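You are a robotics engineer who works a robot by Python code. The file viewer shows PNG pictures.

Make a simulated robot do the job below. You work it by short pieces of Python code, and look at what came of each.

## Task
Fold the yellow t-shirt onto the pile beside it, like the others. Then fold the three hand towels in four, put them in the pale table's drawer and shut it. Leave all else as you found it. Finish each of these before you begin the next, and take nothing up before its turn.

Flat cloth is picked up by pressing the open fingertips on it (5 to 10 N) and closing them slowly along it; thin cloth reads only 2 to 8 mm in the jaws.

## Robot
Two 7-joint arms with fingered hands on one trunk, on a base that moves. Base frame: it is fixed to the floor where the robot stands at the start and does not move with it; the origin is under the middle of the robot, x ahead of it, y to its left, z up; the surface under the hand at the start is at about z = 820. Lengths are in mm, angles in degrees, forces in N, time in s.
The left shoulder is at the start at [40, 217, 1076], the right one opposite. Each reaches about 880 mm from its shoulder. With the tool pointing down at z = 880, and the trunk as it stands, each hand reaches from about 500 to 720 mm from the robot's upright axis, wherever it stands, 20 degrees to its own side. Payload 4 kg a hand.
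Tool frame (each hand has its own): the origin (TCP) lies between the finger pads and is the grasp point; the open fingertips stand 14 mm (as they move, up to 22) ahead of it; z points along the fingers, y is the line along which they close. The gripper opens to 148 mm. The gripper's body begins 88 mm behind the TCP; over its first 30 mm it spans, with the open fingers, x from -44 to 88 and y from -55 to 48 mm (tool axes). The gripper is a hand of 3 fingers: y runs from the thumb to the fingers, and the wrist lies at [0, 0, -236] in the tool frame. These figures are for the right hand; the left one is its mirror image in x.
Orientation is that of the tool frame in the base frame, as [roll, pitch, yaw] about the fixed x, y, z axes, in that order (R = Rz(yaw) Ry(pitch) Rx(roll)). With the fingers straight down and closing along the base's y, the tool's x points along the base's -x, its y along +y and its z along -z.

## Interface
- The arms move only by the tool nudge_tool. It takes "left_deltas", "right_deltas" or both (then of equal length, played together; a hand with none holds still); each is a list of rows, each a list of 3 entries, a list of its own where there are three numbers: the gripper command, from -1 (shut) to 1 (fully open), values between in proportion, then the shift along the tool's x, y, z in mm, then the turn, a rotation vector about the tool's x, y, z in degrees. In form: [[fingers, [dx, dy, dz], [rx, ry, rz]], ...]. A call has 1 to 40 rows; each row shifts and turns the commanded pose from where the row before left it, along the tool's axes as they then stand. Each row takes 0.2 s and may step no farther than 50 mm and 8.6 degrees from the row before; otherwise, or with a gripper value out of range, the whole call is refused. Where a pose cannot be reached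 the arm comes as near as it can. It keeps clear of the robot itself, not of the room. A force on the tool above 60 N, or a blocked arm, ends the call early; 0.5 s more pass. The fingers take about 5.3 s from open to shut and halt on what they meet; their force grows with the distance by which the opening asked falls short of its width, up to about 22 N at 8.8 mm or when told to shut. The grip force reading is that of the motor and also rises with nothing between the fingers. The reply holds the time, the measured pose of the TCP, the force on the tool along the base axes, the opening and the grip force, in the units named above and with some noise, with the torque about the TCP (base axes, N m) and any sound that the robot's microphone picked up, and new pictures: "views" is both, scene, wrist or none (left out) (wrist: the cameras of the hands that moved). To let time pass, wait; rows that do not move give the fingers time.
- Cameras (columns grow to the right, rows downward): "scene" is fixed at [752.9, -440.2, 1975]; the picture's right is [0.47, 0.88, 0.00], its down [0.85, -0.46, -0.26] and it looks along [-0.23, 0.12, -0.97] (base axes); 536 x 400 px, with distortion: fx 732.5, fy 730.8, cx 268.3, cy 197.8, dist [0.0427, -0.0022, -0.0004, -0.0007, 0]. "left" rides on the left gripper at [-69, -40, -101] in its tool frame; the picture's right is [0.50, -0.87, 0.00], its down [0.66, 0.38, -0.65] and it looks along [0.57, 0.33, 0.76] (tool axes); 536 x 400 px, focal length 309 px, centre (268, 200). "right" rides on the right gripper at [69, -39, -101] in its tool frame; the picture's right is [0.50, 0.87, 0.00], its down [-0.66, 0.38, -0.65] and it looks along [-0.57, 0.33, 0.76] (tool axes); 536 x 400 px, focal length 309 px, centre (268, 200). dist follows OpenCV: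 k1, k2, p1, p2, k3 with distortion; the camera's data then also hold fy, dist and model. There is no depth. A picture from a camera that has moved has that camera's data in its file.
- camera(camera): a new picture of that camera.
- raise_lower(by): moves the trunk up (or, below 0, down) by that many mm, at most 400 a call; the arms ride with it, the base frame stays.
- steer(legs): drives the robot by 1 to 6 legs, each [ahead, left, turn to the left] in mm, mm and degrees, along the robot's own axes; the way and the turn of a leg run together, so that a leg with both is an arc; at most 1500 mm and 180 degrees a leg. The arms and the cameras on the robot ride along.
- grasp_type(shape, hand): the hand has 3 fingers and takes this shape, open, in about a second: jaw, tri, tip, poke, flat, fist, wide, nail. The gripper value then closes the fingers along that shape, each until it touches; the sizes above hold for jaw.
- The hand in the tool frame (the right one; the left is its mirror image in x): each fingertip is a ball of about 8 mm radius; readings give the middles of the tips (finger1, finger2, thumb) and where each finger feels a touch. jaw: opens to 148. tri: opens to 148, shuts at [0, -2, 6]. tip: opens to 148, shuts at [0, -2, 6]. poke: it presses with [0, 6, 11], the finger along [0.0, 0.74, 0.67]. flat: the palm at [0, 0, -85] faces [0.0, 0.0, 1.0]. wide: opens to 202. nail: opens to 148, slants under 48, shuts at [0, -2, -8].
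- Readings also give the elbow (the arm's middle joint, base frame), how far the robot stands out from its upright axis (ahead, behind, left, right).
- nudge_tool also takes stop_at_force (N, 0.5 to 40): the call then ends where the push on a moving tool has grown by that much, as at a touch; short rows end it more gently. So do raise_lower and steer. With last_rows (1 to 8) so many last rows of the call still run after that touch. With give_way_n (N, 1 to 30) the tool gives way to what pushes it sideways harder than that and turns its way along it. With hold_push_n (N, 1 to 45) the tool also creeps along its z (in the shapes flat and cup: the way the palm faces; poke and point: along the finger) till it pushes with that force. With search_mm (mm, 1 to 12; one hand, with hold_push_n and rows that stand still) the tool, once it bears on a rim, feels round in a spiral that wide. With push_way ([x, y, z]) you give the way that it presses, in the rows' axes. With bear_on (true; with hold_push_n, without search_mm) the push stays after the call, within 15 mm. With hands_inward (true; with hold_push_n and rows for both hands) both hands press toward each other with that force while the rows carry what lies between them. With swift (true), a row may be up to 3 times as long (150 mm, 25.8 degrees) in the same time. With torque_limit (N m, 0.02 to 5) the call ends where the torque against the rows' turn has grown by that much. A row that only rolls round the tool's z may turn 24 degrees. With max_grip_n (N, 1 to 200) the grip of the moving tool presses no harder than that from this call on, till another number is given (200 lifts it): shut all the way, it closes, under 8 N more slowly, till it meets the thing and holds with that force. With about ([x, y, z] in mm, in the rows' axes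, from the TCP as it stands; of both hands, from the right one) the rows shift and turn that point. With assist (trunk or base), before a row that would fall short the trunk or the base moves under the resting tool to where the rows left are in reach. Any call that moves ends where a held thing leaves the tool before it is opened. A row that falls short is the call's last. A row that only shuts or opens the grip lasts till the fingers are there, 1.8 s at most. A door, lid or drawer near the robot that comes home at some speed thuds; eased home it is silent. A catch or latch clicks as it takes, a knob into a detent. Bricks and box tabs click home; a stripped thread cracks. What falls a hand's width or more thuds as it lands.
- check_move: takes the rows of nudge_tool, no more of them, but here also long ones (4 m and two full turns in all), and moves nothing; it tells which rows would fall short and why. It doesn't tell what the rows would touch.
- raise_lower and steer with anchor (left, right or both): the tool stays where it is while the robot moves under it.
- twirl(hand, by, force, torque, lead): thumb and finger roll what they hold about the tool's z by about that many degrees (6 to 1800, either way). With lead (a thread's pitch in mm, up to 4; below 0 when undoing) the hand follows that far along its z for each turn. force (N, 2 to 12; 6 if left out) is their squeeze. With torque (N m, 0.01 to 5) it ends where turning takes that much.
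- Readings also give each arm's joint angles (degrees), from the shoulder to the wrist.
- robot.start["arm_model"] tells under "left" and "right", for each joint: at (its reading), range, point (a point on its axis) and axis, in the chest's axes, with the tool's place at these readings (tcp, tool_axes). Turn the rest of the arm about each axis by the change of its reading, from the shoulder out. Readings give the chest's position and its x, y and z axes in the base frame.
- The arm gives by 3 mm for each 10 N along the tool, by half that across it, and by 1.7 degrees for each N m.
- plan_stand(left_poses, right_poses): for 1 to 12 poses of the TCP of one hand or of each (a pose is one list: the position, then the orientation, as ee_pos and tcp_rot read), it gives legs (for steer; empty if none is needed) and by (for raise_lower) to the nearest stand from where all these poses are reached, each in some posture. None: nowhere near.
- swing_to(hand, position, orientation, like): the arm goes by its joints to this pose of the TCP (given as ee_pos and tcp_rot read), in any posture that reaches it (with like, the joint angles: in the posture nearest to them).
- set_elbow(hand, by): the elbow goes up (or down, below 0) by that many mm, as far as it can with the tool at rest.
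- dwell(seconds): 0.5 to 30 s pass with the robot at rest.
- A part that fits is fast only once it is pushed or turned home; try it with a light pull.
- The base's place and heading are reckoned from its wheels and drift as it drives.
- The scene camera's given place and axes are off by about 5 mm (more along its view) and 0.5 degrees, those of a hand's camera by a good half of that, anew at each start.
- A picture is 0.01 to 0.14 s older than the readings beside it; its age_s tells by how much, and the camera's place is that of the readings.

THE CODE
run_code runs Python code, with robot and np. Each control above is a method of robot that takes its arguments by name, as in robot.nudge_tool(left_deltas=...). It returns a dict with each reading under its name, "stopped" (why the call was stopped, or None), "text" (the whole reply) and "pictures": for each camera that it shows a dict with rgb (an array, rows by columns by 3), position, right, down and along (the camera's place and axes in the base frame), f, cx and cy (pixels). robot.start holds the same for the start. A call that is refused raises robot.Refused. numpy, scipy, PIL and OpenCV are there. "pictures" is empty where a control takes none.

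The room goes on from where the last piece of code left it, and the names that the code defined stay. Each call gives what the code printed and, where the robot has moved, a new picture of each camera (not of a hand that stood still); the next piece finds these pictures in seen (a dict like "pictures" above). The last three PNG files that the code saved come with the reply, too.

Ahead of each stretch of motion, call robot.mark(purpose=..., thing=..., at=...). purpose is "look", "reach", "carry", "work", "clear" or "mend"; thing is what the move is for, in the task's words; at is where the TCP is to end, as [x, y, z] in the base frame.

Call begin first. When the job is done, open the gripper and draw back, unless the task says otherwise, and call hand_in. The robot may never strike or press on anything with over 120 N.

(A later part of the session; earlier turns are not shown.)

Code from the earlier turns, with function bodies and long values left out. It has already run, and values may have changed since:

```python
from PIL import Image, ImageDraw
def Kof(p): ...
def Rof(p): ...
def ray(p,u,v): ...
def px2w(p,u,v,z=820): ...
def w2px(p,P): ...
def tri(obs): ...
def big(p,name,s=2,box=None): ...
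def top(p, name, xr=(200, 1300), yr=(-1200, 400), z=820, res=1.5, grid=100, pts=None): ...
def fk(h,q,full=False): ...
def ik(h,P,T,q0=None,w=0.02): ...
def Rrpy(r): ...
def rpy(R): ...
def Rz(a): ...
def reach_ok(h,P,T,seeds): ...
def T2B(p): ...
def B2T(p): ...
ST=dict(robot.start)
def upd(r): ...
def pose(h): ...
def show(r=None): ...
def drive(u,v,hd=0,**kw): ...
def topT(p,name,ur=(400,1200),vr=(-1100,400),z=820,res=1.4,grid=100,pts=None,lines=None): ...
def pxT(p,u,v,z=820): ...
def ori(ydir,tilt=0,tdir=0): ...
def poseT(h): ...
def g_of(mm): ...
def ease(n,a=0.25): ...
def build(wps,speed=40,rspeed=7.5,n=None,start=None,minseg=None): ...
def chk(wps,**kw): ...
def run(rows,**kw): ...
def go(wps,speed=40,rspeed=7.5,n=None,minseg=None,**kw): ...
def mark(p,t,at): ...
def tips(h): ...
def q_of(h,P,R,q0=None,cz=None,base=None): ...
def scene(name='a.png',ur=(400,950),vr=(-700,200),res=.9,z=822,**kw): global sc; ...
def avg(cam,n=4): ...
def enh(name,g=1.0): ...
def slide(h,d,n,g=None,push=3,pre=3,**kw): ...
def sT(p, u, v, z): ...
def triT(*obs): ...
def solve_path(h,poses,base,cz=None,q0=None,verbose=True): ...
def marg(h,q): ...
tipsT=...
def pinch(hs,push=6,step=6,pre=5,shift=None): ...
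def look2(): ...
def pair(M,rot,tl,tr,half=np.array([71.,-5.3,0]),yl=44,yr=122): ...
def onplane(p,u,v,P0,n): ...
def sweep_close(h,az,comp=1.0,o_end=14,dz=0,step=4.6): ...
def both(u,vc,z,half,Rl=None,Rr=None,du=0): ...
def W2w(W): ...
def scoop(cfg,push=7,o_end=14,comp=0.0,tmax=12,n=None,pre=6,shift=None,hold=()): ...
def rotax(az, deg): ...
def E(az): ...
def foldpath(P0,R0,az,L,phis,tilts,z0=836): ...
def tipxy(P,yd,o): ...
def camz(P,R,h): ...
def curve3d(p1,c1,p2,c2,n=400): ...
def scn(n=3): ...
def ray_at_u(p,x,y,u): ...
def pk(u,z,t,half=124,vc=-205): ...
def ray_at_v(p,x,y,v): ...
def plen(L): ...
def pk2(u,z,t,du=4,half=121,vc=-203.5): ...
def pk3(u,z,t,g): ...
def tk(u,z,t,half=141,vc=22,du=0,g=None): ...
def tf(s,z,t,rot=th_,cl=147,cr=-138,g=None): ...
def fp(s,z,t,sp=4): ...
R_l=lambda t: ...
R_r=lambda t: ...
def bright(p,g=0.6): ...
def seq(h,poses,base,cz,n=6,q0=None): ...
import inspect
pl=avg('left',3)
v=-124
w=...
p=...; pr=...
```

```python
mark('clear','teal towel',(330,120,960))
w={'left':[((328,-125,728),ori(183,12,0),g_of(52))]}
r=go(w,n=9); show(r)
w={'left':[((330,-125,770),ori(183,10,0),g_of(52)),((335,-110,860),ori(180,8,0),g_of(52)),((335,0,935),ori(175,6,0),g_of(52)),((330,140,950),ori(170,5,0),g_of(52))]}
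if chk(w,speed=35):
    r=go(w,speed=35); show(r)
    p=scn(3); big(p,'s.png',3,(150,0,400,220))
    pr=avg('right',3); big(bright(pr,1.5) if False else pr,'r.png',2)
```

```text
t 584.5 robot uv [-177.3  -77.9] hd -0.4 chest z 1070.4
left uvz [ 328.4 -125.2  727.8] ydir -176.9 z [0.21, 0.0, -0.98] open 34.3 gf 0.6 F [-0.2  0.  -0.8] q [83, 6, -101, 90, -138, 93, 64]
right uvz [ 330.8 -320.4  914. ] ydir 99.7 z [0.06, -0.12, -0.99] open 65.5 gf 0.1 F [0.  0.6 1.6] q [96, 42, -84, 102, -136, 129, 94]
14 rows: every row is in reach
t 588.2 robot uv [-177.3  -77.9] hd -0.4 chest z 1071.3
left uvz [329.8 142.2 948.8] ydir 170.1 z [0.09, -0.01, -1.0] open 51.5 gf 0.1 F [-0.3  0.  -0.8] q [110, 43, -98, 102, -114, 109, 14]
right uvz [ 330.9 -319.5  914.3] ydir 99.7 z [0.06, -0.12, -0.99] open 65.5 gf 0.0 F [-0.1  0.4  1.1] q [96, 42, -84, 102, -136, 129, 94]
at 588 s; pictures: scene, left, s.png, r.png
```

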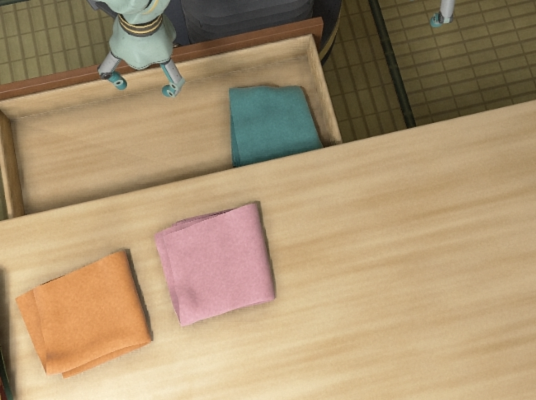

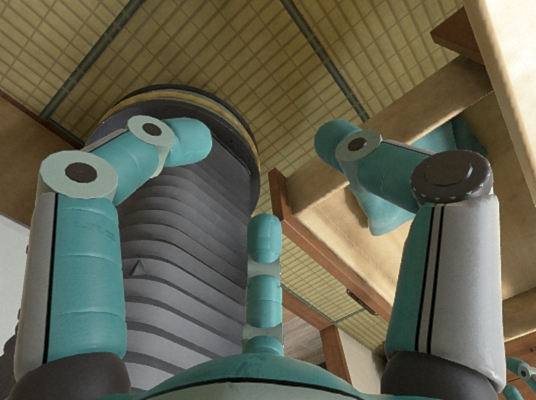

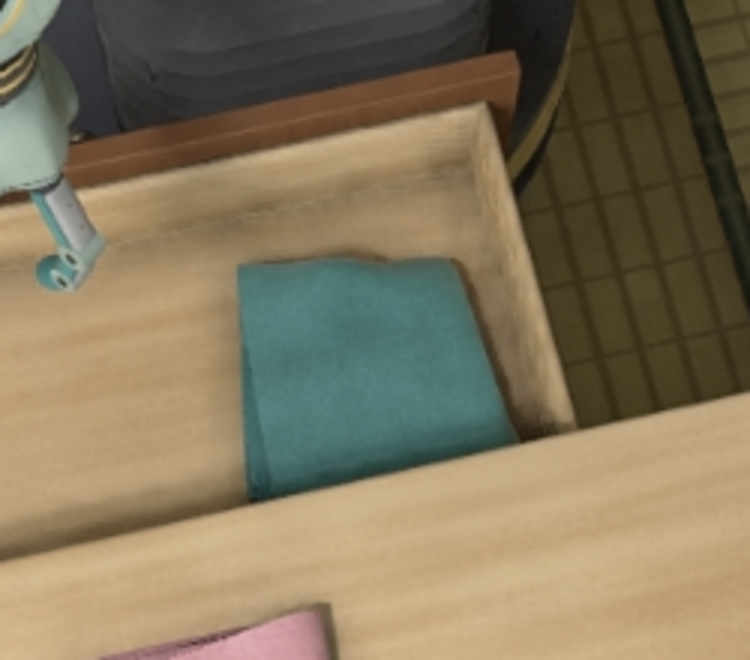

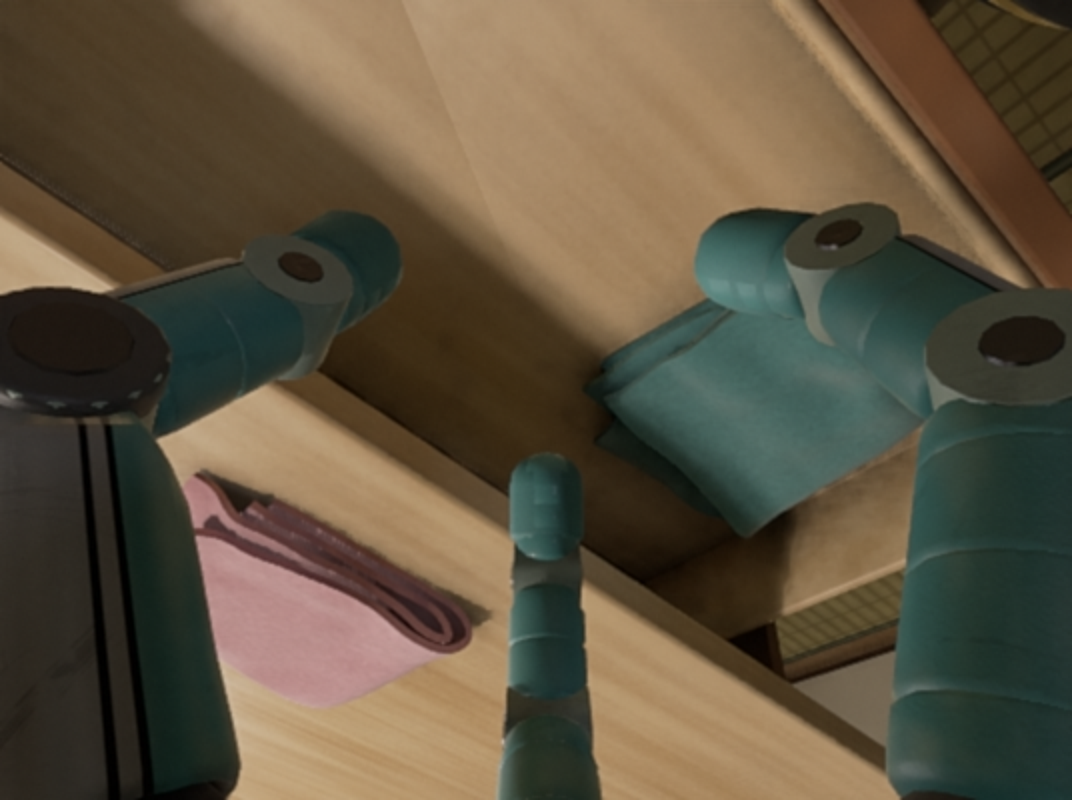

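```python
topT(p,'t.png',ur=(480,820),vr=(-660,-120),z=838,res=0.55,grid=50)
topT(p,'d.png',ur=(150,520),vr=(-660,40),z=712,res=0.7,grid=50)
for h in('left','right'): print(h,B2T(ST[h+'_elbow']))
print({k:v for k,v in ST.items() if 'stands' in k or 'out' in k})
print(ST['text'])
```

```text
left [ 134.8  365.1 1165. ]
right [ 150.8 -515.6 1106. ]
{'stands out': [580.0, 280.0, 520.0, 500.0], "left joints allow a turn about the tool's z of": [190.0, -190.0], "right joints allow a turn about the tool's z of": [100.0, -280.0]}
time_s: 588.2
left_ee_pos: [355.1, 53.9, 948.8]
left_tcp_rot: [-175.1, 0.3, -114.6]
left_wrist_force: [-0.3, 0.1, -0.8]
left_ft_torque: [-0.01, -0.09, -0.01]
left_opening: 51.5
left_gripper_force: 0.1
left_shape: jaw
left_fingertips: [[-29.4, 16.3, 5.1], [29.5, 16.5, 5.7], [0.3, -33.9, 6.2]]
left_joint angles: [109.8, 43.3, -97.8, 102.1, -113.8, 109.0, 13.5]
left_elbow: [223.0, 319.0, 1165.0]
right_ee_pos: [239.0, -393.0, 914.3]
right_tcp_rot: [-172.6, 2.4, 175.3]
right_wrist_force: [0.0, 0.4, 1.1]
right_ft_torque: [-0.05, 0.0, -0.01]
right_opening: 65.5
right_gripper_force: 0.0
right_shape: jaw
right_fingertips: [[35.3, 20.6, 5.6], [-34.7, 20.0, 5.7], [0.1, -41.0, 7.1]]
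right_joint angles: [96.1, 41.5, -84.3, 101.9, -136.5, 128.7, 93.5]
right_elbow: [15.0, -537.0, 1106.0]
left joints allow a turn about the tool's z of: [190.0, -190.0]
trunk travel left (down, up): [-242.0, 264.0]
robot x, y, heading: [-191.3, -30.4, -15.1]
stands out: [580.0, 280.0, 520.0, 500.0]
chest position: [-187.2, -31.3, 1071.3]
chest axes: [[0.9658, -0.2592, -0.0047], [0.2592, 0.9658, 0.0], [0.0045, -0.0012, 1.0]]
stops so far: 1
at 588 s; pictures: t.png, d.png
```

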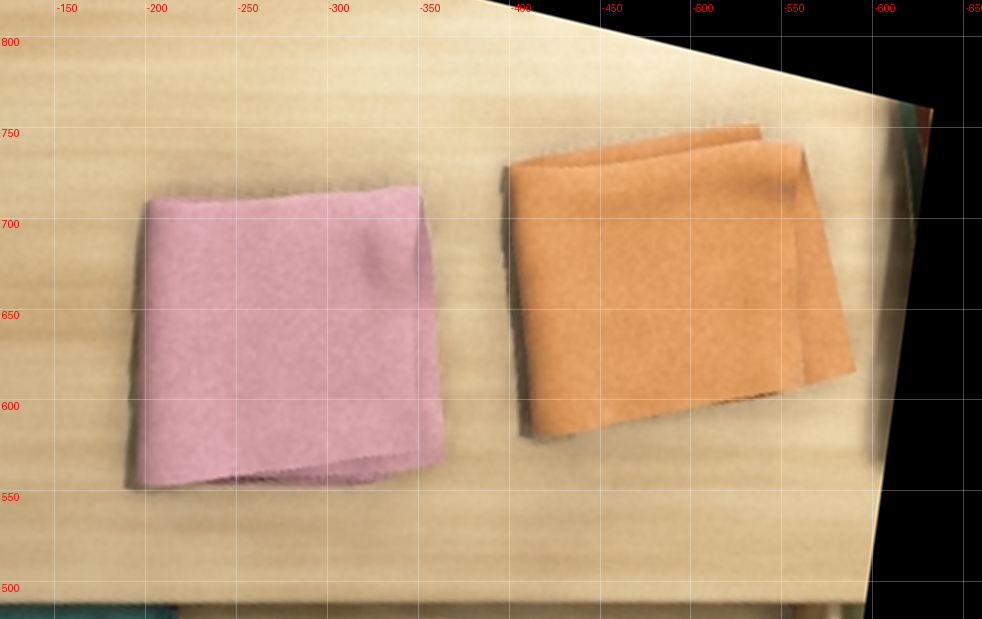

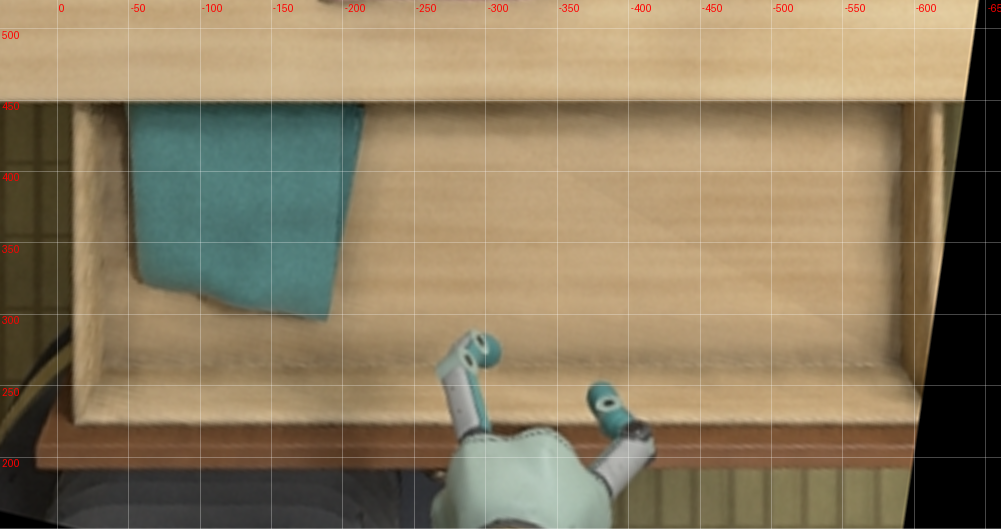

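```python
mark('reach','pink towel',(632,-203,846))
r=drive(-14,-70,0); show(r)
p=scn(3); big(p,'s.png',2)
```

```text
t 590.6 robot uv [-22.5 -70. ] hd 0.4 chest z 1071.3
left uvz [485.1 155.6 949. ] ydir 170.7 z [0.09, -0.01, -1.0] open 51.5 gf 0.0 F [-0.7  0.2  0.1] q [110, 43, -98, 102, -114, 109, 14]
right uvz [ 490.4 -306.   914.2] ydir 100.3 z [0.07, -0.12, -0.99] open 65.8 gf 0.2 F [0.1 0.3 1.5] q [96, 42, -84, 102, -137, 129, 94]
at 591 s; pictures: scene, right, left, s.png
```

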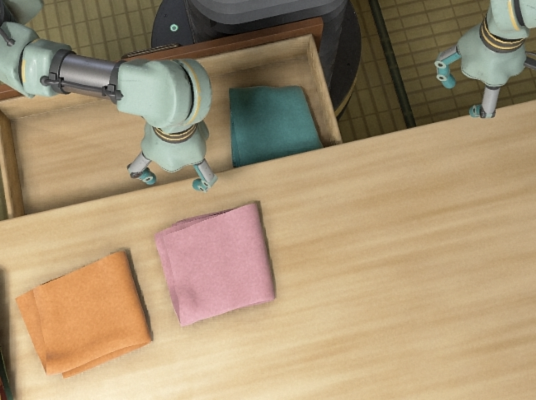

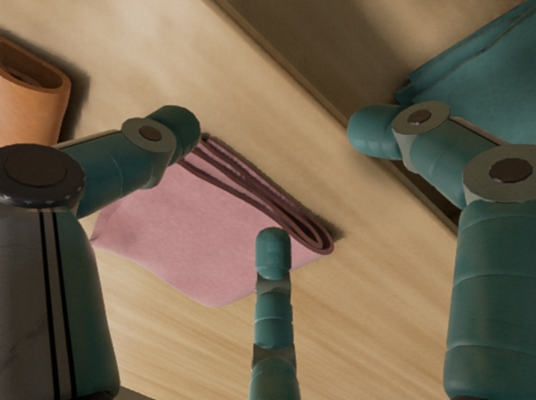

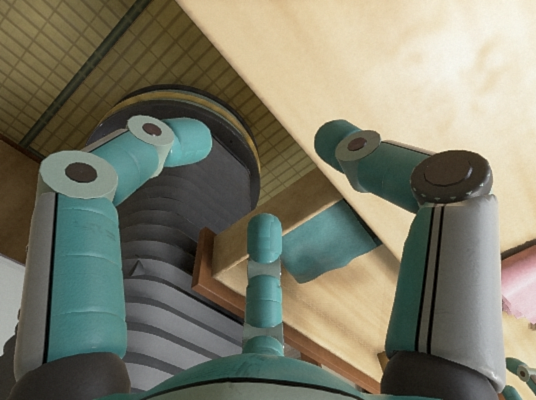

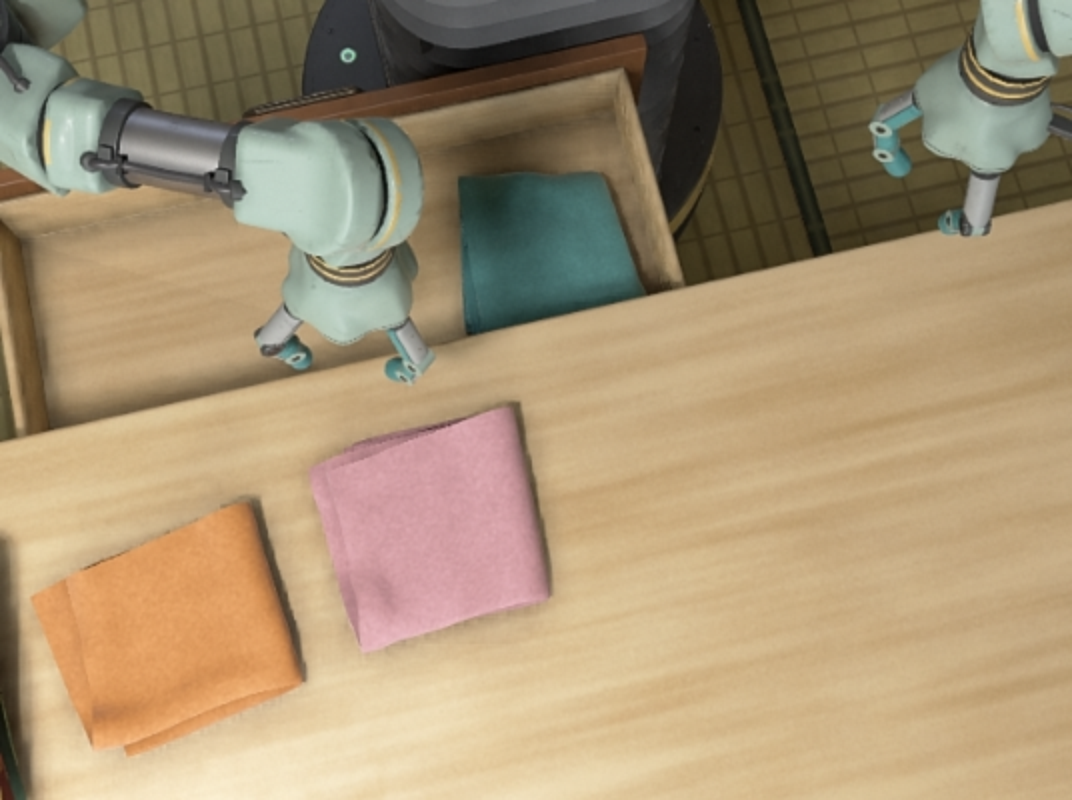

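```python
im=Image.fromarray(p['rgb']).resize((536*4,400*4),Image.BICUBIC); d=ImageDraw.Draw(im)
for h in('left','right'):
    for t in tipsT(h):
        x,y=(sT(p,*t)+0.5)*4; d.ellipse([x-21,y-21,x+21,y+21],outline=(255,0,0))
a=im.crop((440,560,960,860)); b=im.crop((1650,200,2144,500)); o=Image.new('RGB',(1020,300)); o.paste(a,(0,0)); o.paste(b,(525,0)); o.save('o.png')
pr=avg('right',3)
# near end of the pink's fold in both cameras
print(pxT(pr,333,247,830), pxT(p,257,202,830))
big(pr,'r.png',2)
Rp=ori(88,11,268)
wp={'right':[((590,-225,895),ori(92,10,280),g_of(63)),((631,-202,870),Rp,g_of(63)),((631,-202,846),Rp,g_of(63))]}
chk(wp,speed=25)
wl={'right':wp['right']+[((631,-208,842),ori(88,18,268),-1),((628,-195,875),ori(88,16,275),-1),((600,-215,950),ori(100,14,320),-1),((560,-245,1000),ori(125,12,350),-1),((440,-305,1000),ori(180,7,0),-1),((415,-310,942),ori(180,8,0),-1),((460,-310,856),ori(180,14,0),-1),((397,-310,786),ori(180,15,0),-1),((338,-310,724),ori(180,15,0),-1)]}
chk(wl,speed=45)
```

```text
[ 555.  -192.3  830. ] [ 551.3 -192.3  830. ]
10 rows: every row is in reach
33 rows: every row is in reach
at 591 s; pictures: scene, o.png, r.png
```

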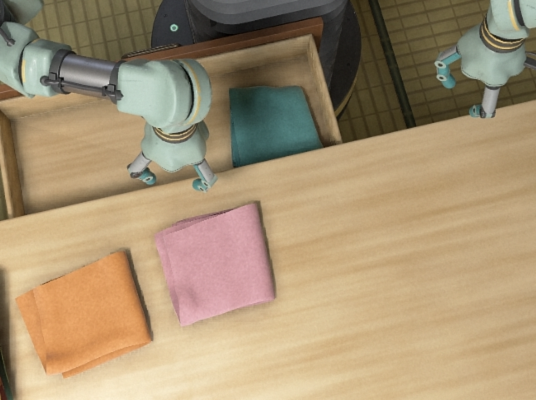

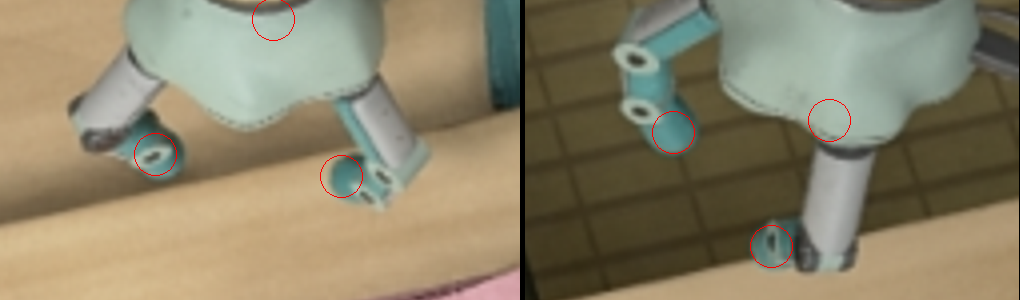

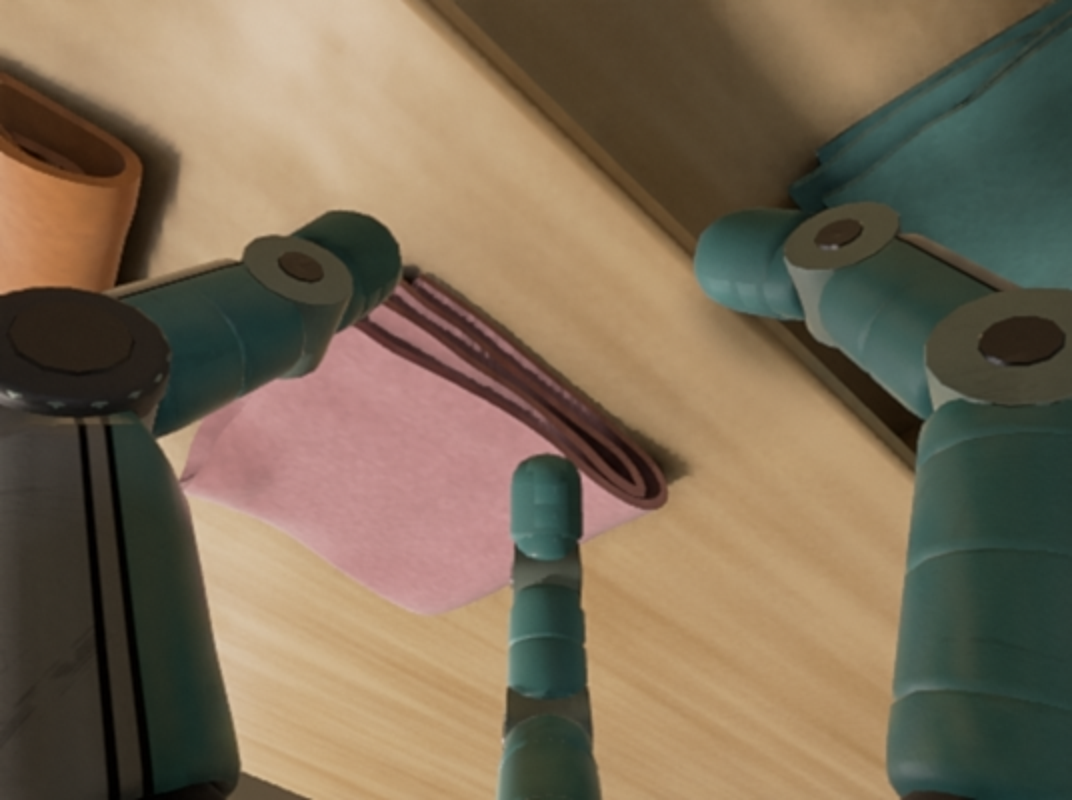

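```python
wp={'right':[((592,-222,897),ori(92,10,280),g_of(63)),((632,-200,870),Rp,g_of(63)),((632,-200,846),Rp,g_of(63))]}
r=go(wp,speed=22); show(r); print(tipsT('right'))
p=scn(3); big(p,'s.png',4,(150,160,350,340))
```

```text
t 594.0 robot uv [-22.6 -70. ] hd 0.4 chest z 1071.3
left uvz [485.7 156.6 948.4] ydir 170.7 z [0.09, -0.01, -1.0] open 51.5 gf 0.0 F [-0.4  0.1 -0.2] q [110, 43, -98, 102, -114, 109, 14]
right uvz [ 632.7 -200.1  845.8] ydir 88.2 z [-0.01, -0.19, -0.98] open 62.8 gf 0.1 F [-0.1  0.7  2.3] q [91, 6, -90, 42, -139, 120, 86]
[[ 599.1 -181.   836.2]
 [ 666.6 -182.4  836.3]
 [ 631.  -239.1  847.5]]
at 594 s; pictures: scene, right, s.png
```

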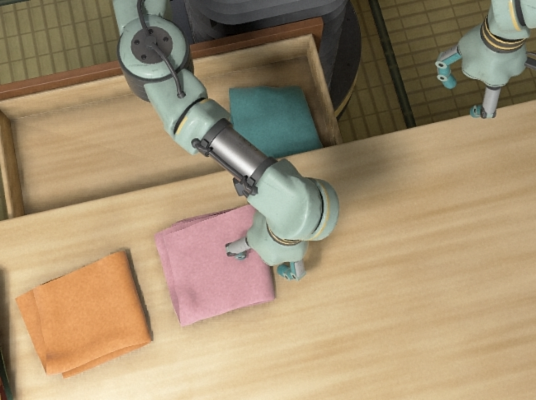

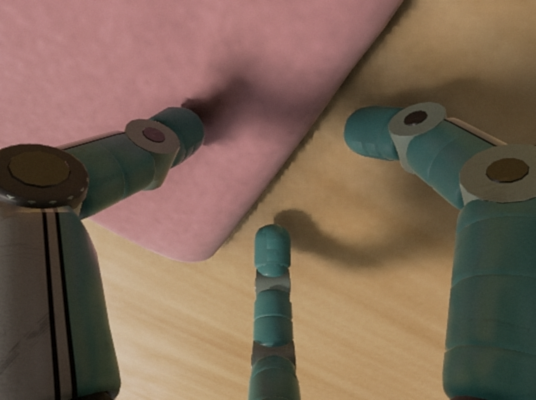

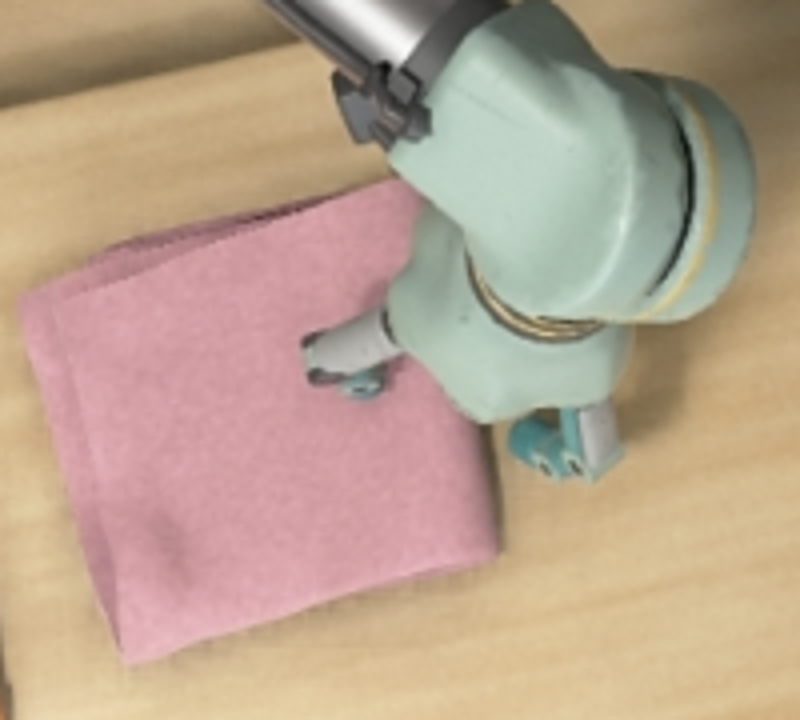

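```python
r=scoop({'right':(88,11,268)},push=6,comp=0.7,tmax=18,o_end=20,pre=5,shift={'right':(0,0,-4)}); show(r); print(tipsT('right'))
p=scn(3); big(p,'s.png',4,(150,160,350,340))
```

```text
t 597.8 robot uv [-22.6 -70. ] hd 0.4 chest z 1071.3
left uvz [485.5 156.6 948.5] ydir 170.7 z [0.09, -0.01, -1.0] open 51.5 gf 0.0 F [-0.2  0.  -0.1] q [110, 43, -98, 102, -114, 109, 14]
right uvz [ 631.2 -214.8  840.5] ydir 87.8 z [-0.01, -0.31, -0.95] open 23.7 gf 21.8 F [0.8 1.8 5.2] q [91, 5, -95, 41, -141, 122, 86]
[[ 620.3 -209.2  836.7]
 [ 640.4 -210.1  836.2]
 [ 630.3 -231.4  841.8]]
at 598 s; pictures: scene, right, s.png
```

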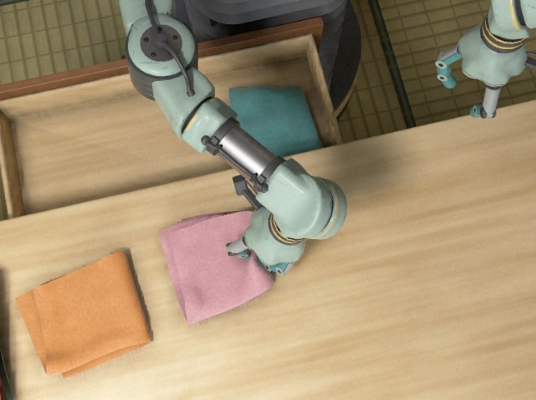

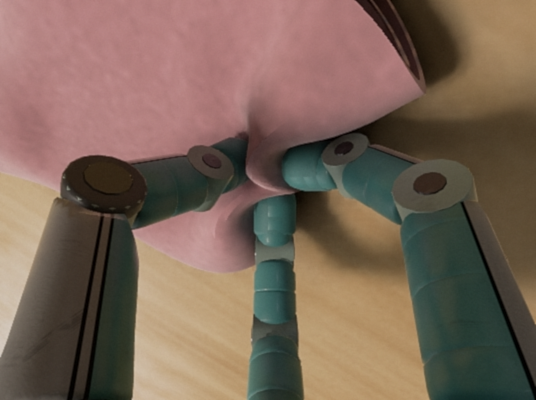

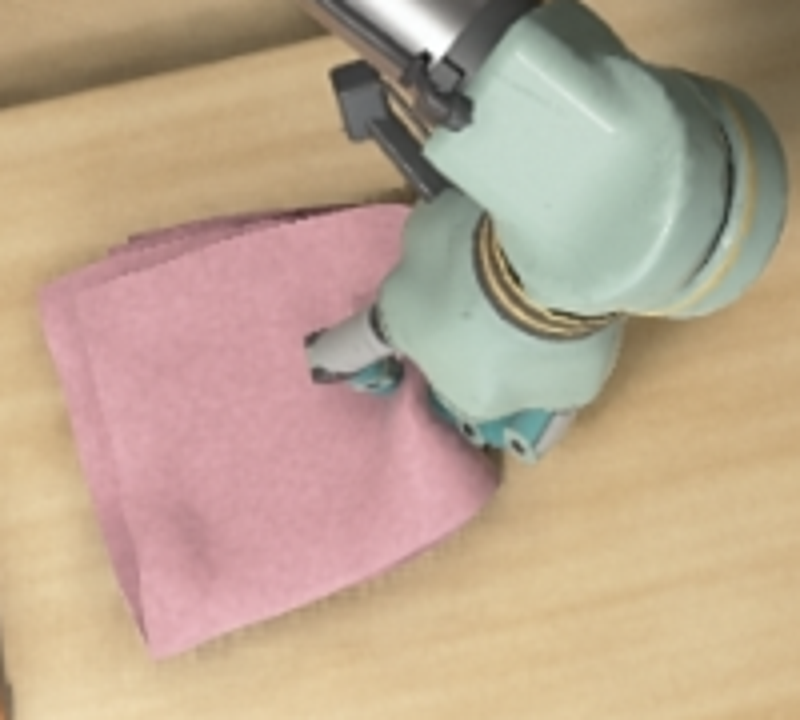

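```python
wl={'right':[((629,-203,872),ori(88,16,275),-1),((606,-212,940),ori(92,14,305),-1),((568,-232,998),ori(108,12,340),-1),((500,-275,1005),ori(145,9,0),-1),((420,-310,1000),ori(182,7,0),-1)]}
if chk(wl,speed=26,rspeed=6.5):
    mark('carry','pink towel',(338,-312,724))
    r=go(wl,speed=26,rspeed=6.5); show(r)
    p=scn(3); big(p,'s.png',3,(50,0,330,220))
    pl=avg('left',3); big(pl,'l.png',2)
```

```text
22 rows: every row is in reach
t 603.5 robot uv [-22.6 -70. ] hd 0.4 chest z 1071.3
left uvz [485.7 155.4 948.6] ydir 170.7 z [0.09, -0.01, -1.0] open 51.5 gf 0.0 F [-0.3  0.1 -0.2] q [110, 43, -98, 102, -114, 109, 13]
right uvz [ 420.7 -311.1  997.7] ydir -178.0 z [0.12, 0.0, -0.99] open 20.0 gf 22.1 F [0.5 0.6 0.8] q [114, 51, -90, 115, -116, 120, 22]
at 605 s; pictures: scene, right, s.png, l.png
```

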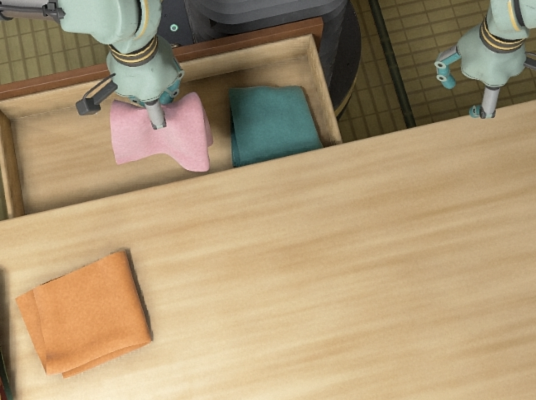

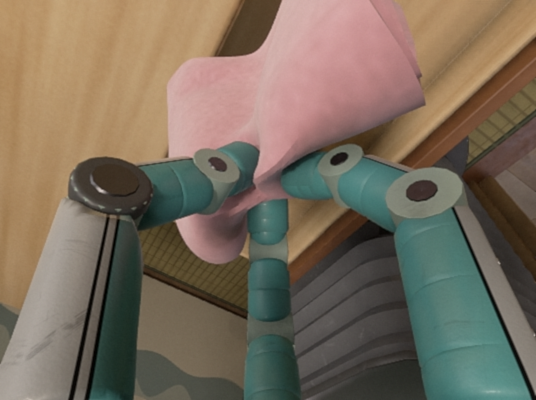

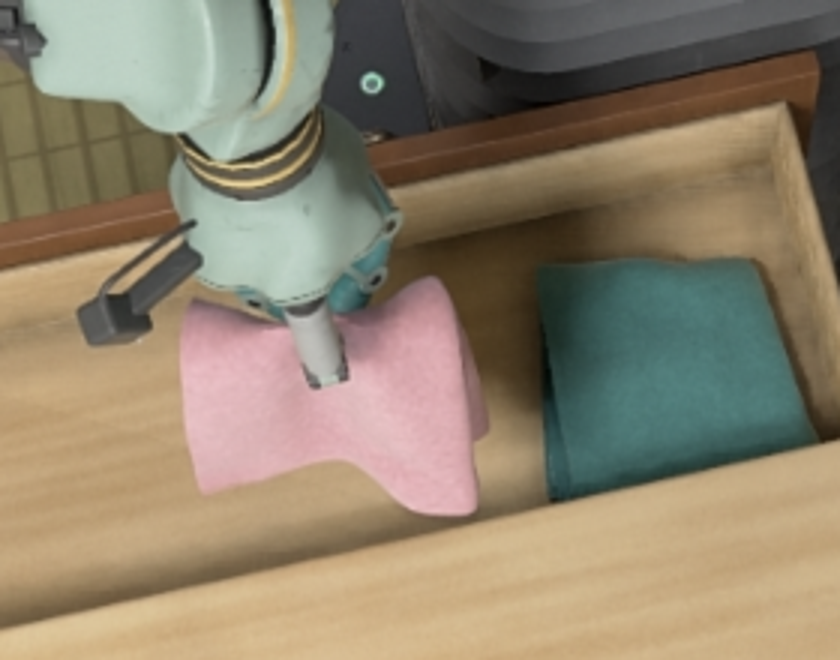

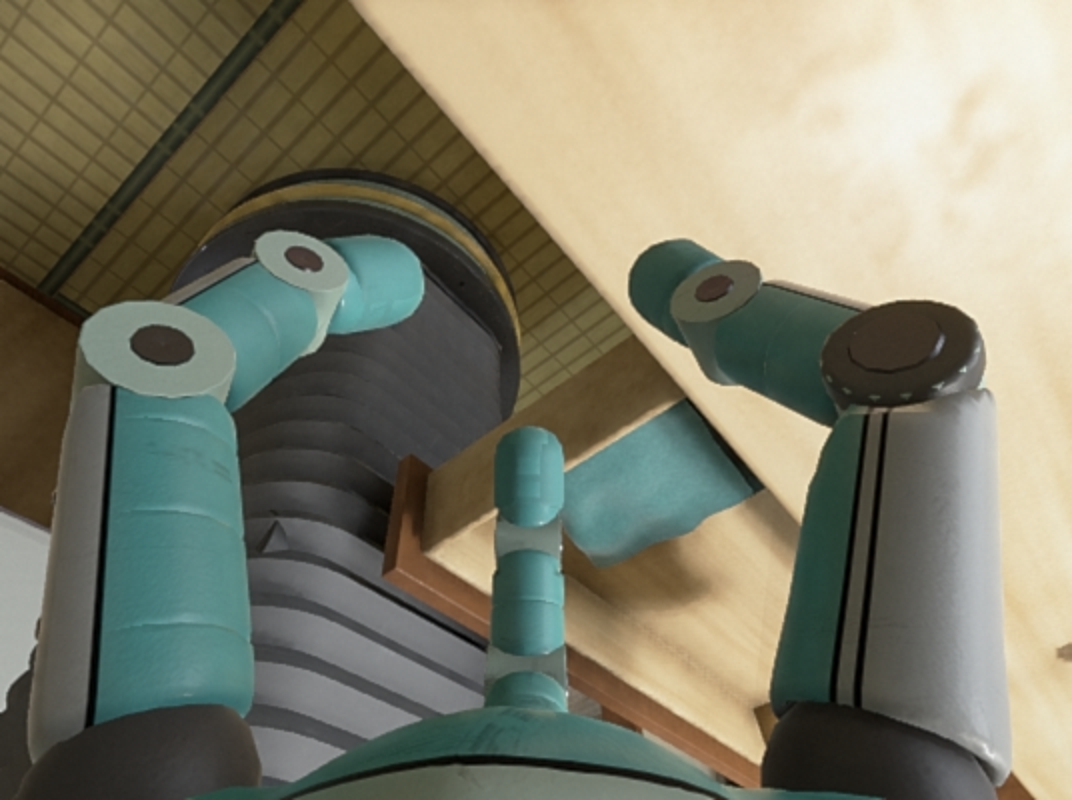

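```python
p=scn(4); big(p,'s.png',4,(70,40,270,220))
for nm,(a,b),zs in [('bl tip',(445,516),(850,880)),('bl side',(478,505),(850,880)),('bl2',(488,432),(850,880)),('tl',(440,278),(970,990)),('tr',(192,298),(970,990)),('br',(202,492),(850,880)),('mid',(340,460),(850,880))]:
    print(nm,[pxT(p,50+a/3-0.33,b/3-0.33,z).round().tolist() for z in zs])
```

```text
bl tip [[485.0, -274.0, 850.0], [495.0, -273.0, 880.0]]
bl side [[484.0, -255.0, 850.0], [493.0, -255.0, 880.0]]
bl2 [[444.0, -241.0, 850.0], [455.0, -241.0, 880.0]]
tl [[403.0, -247.0, 970.0], [412.0, -247.0, 990.0]]
tr [[386.0, -367.0, 970.0], [395.0, -365.0, 990.0]]
br [[442.0, -397.0, 850.0], [453.0, -393.0, 880.0]]
mid [[442.0, -322.0, 850.0], [452.0, -320.0, 880.0]]
at 605 s; pictures: s.png
```

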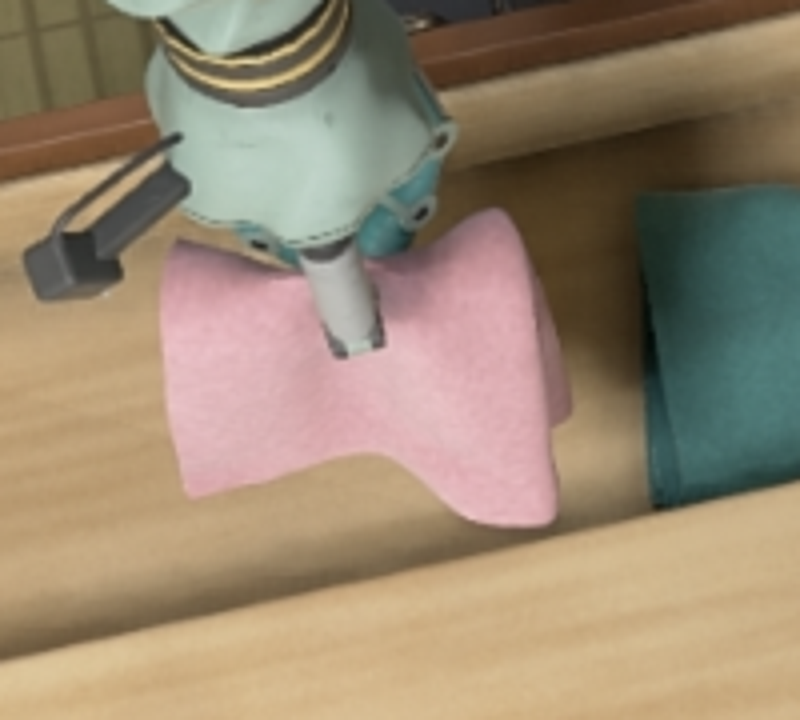

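```python
v=-306
w={'right':[((409,v,975),ori(184,7,0),-1),((410,v,940),ori(186,8,0),-1),((440,v,892),ori(186,11,0),-1),((460,v,856),ori(186,14,0),-1),((436,v,824),ori(185,15,0),-1),((397,v,786),ori(184,15,0),-1),((361,v,750),ori(183,15,0),-1),((338,v,724),ori(182,15,0),-1)]}
if chk(w,speed=16):
    r=go(w,speed=16); show(r)
    p=scn(3); big(p,'s.png',3,(50,0,330,220))
```

```text
26 rows: every row is in reach
t 610.5 robot uv [-22.6 -70. ] hd 0.4 chest z 1071.3
left uvz [485.7 155.4 948.6] ydir 170.7 z [0.09, -0.01, -1.0] open 51.5 gf 0.1 F [-0.3  0.5 -0.3] q [110, 43, -98, 102, -114, 109, 13]
right uvz [ 338.3 -305.6  724.6] ydir -177.8 z [0.26, 0.0, -0.96] open 20.0 gf 22.0 F [1.1 0.3 1.7] q [74, 58, -101, 142, -160, 98, 58]
at 611 s; pictures: scene, right, s.png
```

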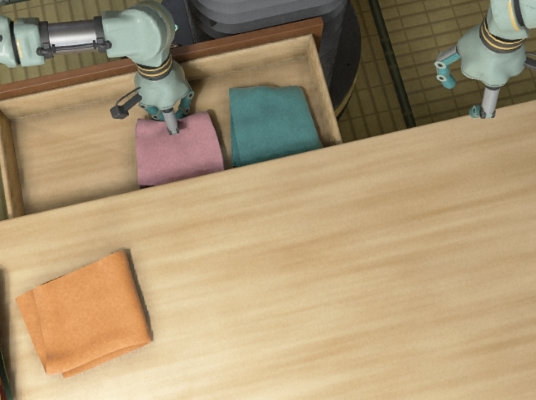

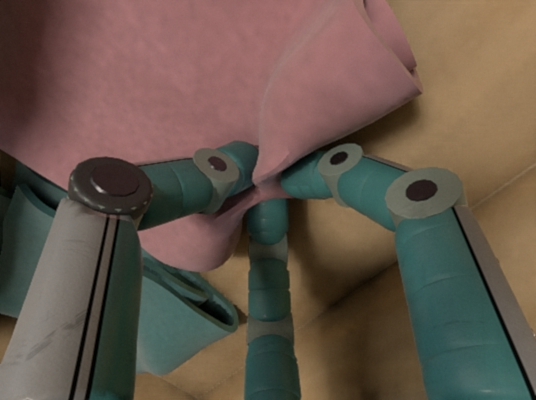

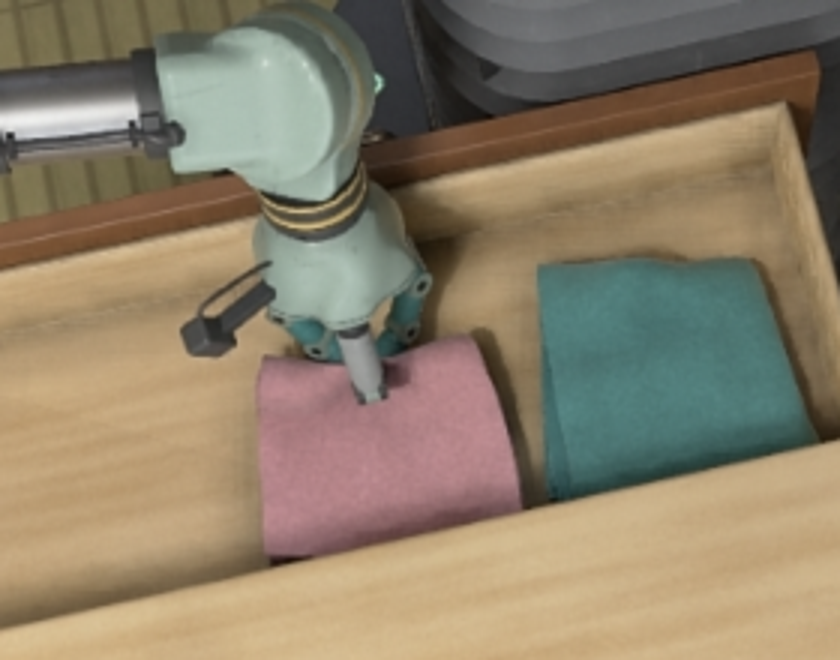

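```python
mark('clear','pink towel',(350,-400,900))
w={'right':[((328,-306,728),ori(182,12,0),g_of(52))]}
r=go(w,n=9)
w={'right':[((330,-306,772),ori(182,10,0),g_of(52)),((338,-350,850),ori(150,8,0),g_of(58)),((365,-425,895),ori(112,6,330),g_of(63))]}
if chk(w,speed=30):
    r=go(w,speed=30); show(r)
    p=scn(3); big(p,'s.png',3,(50,0,330,220))
    pr=avg('right',3); big(pr,'r.png',2)
```

```text
13 rows: every row is in reach
t 615.6 robot uv [-22.6 -70. ] hd 0.4 chest z 1070.8
left uvz [485.7 155.  948.7] ydir 170.7 z [0.09, -0.01, -1.0] open 51.5 gf 0.0 F [-0.3  0.3  0.5] q [110, 43, -98, 102, -114, 109, 13]
right uvz [ 365.  -425.8  895.4] ydir 111.6 z [0.09, -0.05, -0.99] open 62.1 gf 0.1 F [-0.   0.8  0.9] q [94, 72, -81, 127, -130, 122, 82]
at 616 s; pictures: scene, right, s.png, r.png
```

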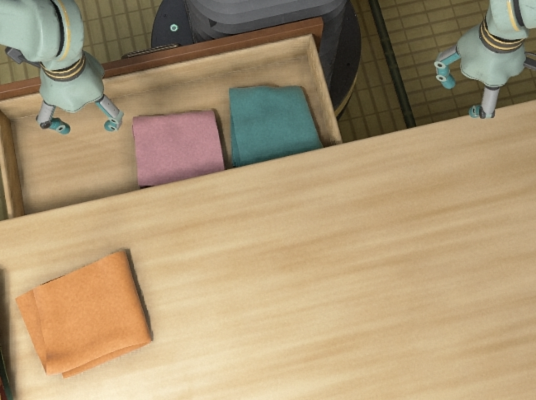

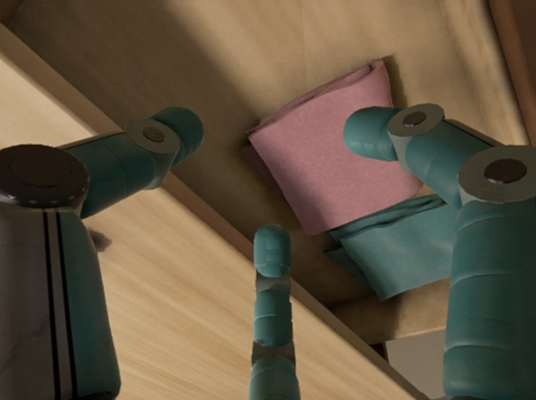

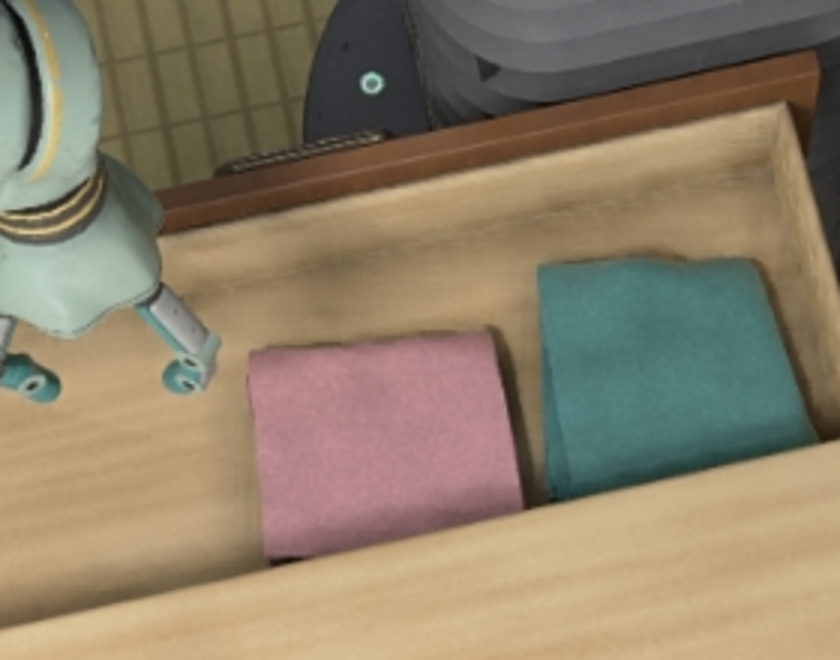

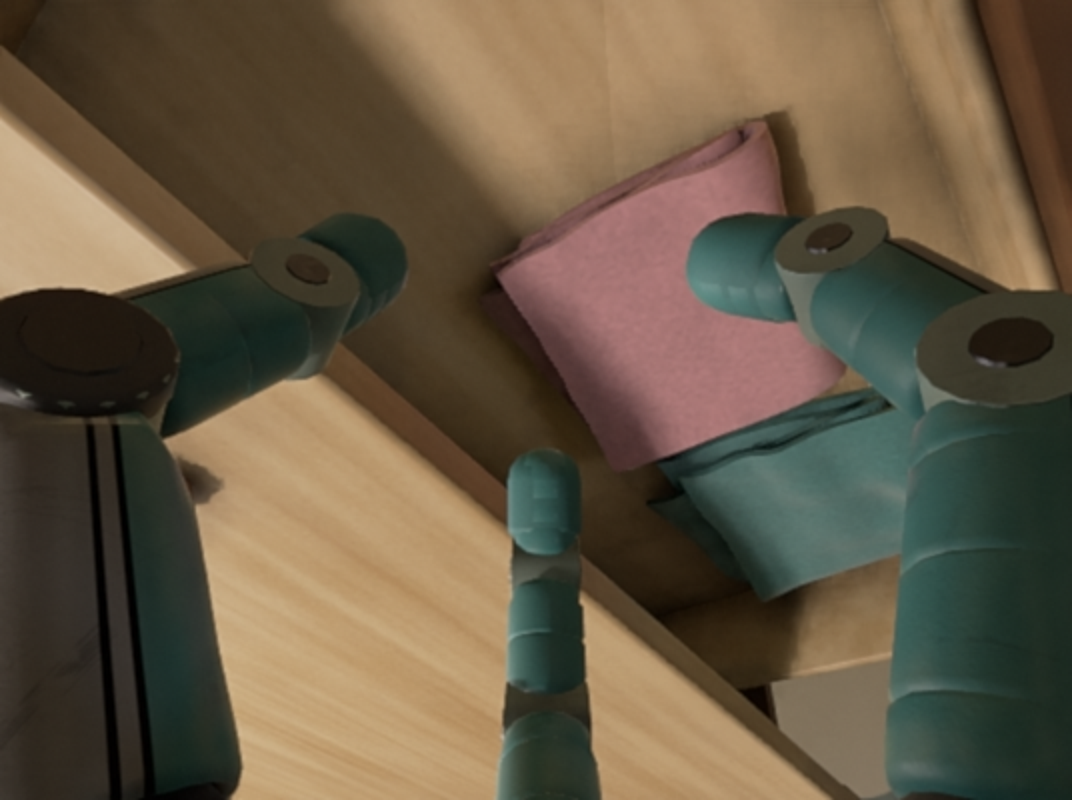

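```python
pr=avg('right',6)
q=dict(pr); q['rgb']=np.clip(((pr['rgb']/255.)**0.6)*255,0,255).astype(np.uint8)
big(q,'r.png',5,(220,40,460,320))
topT(q,'t.png',ur=(240,560),vr=(-460,0),z=712,res=0.5,grid=50)
for nm,(a,b) in dict(foldR=(765,122),farR=(497,272),farRlow=(483,298),farL=(622,470),foldL=(843,372)).items():
    print(nm,[pxT(pr,a/2-.25,b/2-.25,z).round().tolist() for z in (701,712,722)])
print(triT((pr,497/2,272/2),(p,50+266/3,557/3)), triT((pr,765/2,122/2),(p,50+250/3,351/3)))
Ro=ori(97,11,277)
wo={'right':[((520,-415,905),ori(102,8,300),g_of(63)),((630,-408,888),ori(98,10,280),g_of(63)),((653,-408,868),Ro,g_of(63)),((653,-408,846),Ro,g_of(63))]}
chk(wo,speed=30)
wl={'right':wo['right']+[((655,-423,841),ori(97,18,277),-1),((650,-410,872),ori(97,16,285),-1),((620,-415,940),ori(100,14,315),-1),((575,-430,998),ori(114,12,345),-1),((500,-460,1005),ori(148,9,0),-1),((420,-490,1000),ori(182,7,0),-1),((410,-490,942),ori(184,8,0),-1),((460,-490,856),ori(184,14,0),-1),((397,-490,786),ori(182,15,0),-1),((338,-490,724),ori(182,15,0),-1)]}
chk(wl,speed=48)
```

```text
foldR [[306.0, -370.0, 701.0], [306.0, -374.0, 712.0], [306.0, -378.0, 722.0]]
farR [[453.0, -382.0, 701.0], [448.0, -386.0, 712.0], [443.0, -389.0, 722.0]]
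farRlow [[470.0, -374.0, 701.0], [464.0, -378.0, 712.0], [459.0, -382.0, 722.0]]
farL [[483.0, -213.0, 701.0], [476.0, -223.0, 712.0], [470.0, -232.0, 722.0]]
foldL [[330.0, -216.0, 701.0], [329.0, -226.0, 712.0], [328.0, -235.0, 722.0]]
(array([ 444.7, -386.3,  716.8]), np.float64(0.8)) (array([ 306.7, -371. ,  702.7]), np.float64(1.4))
13 rows: every row is in reach
37 rows: every row is in reach
at 616 s; pictures: scene, r.png, t.png
```

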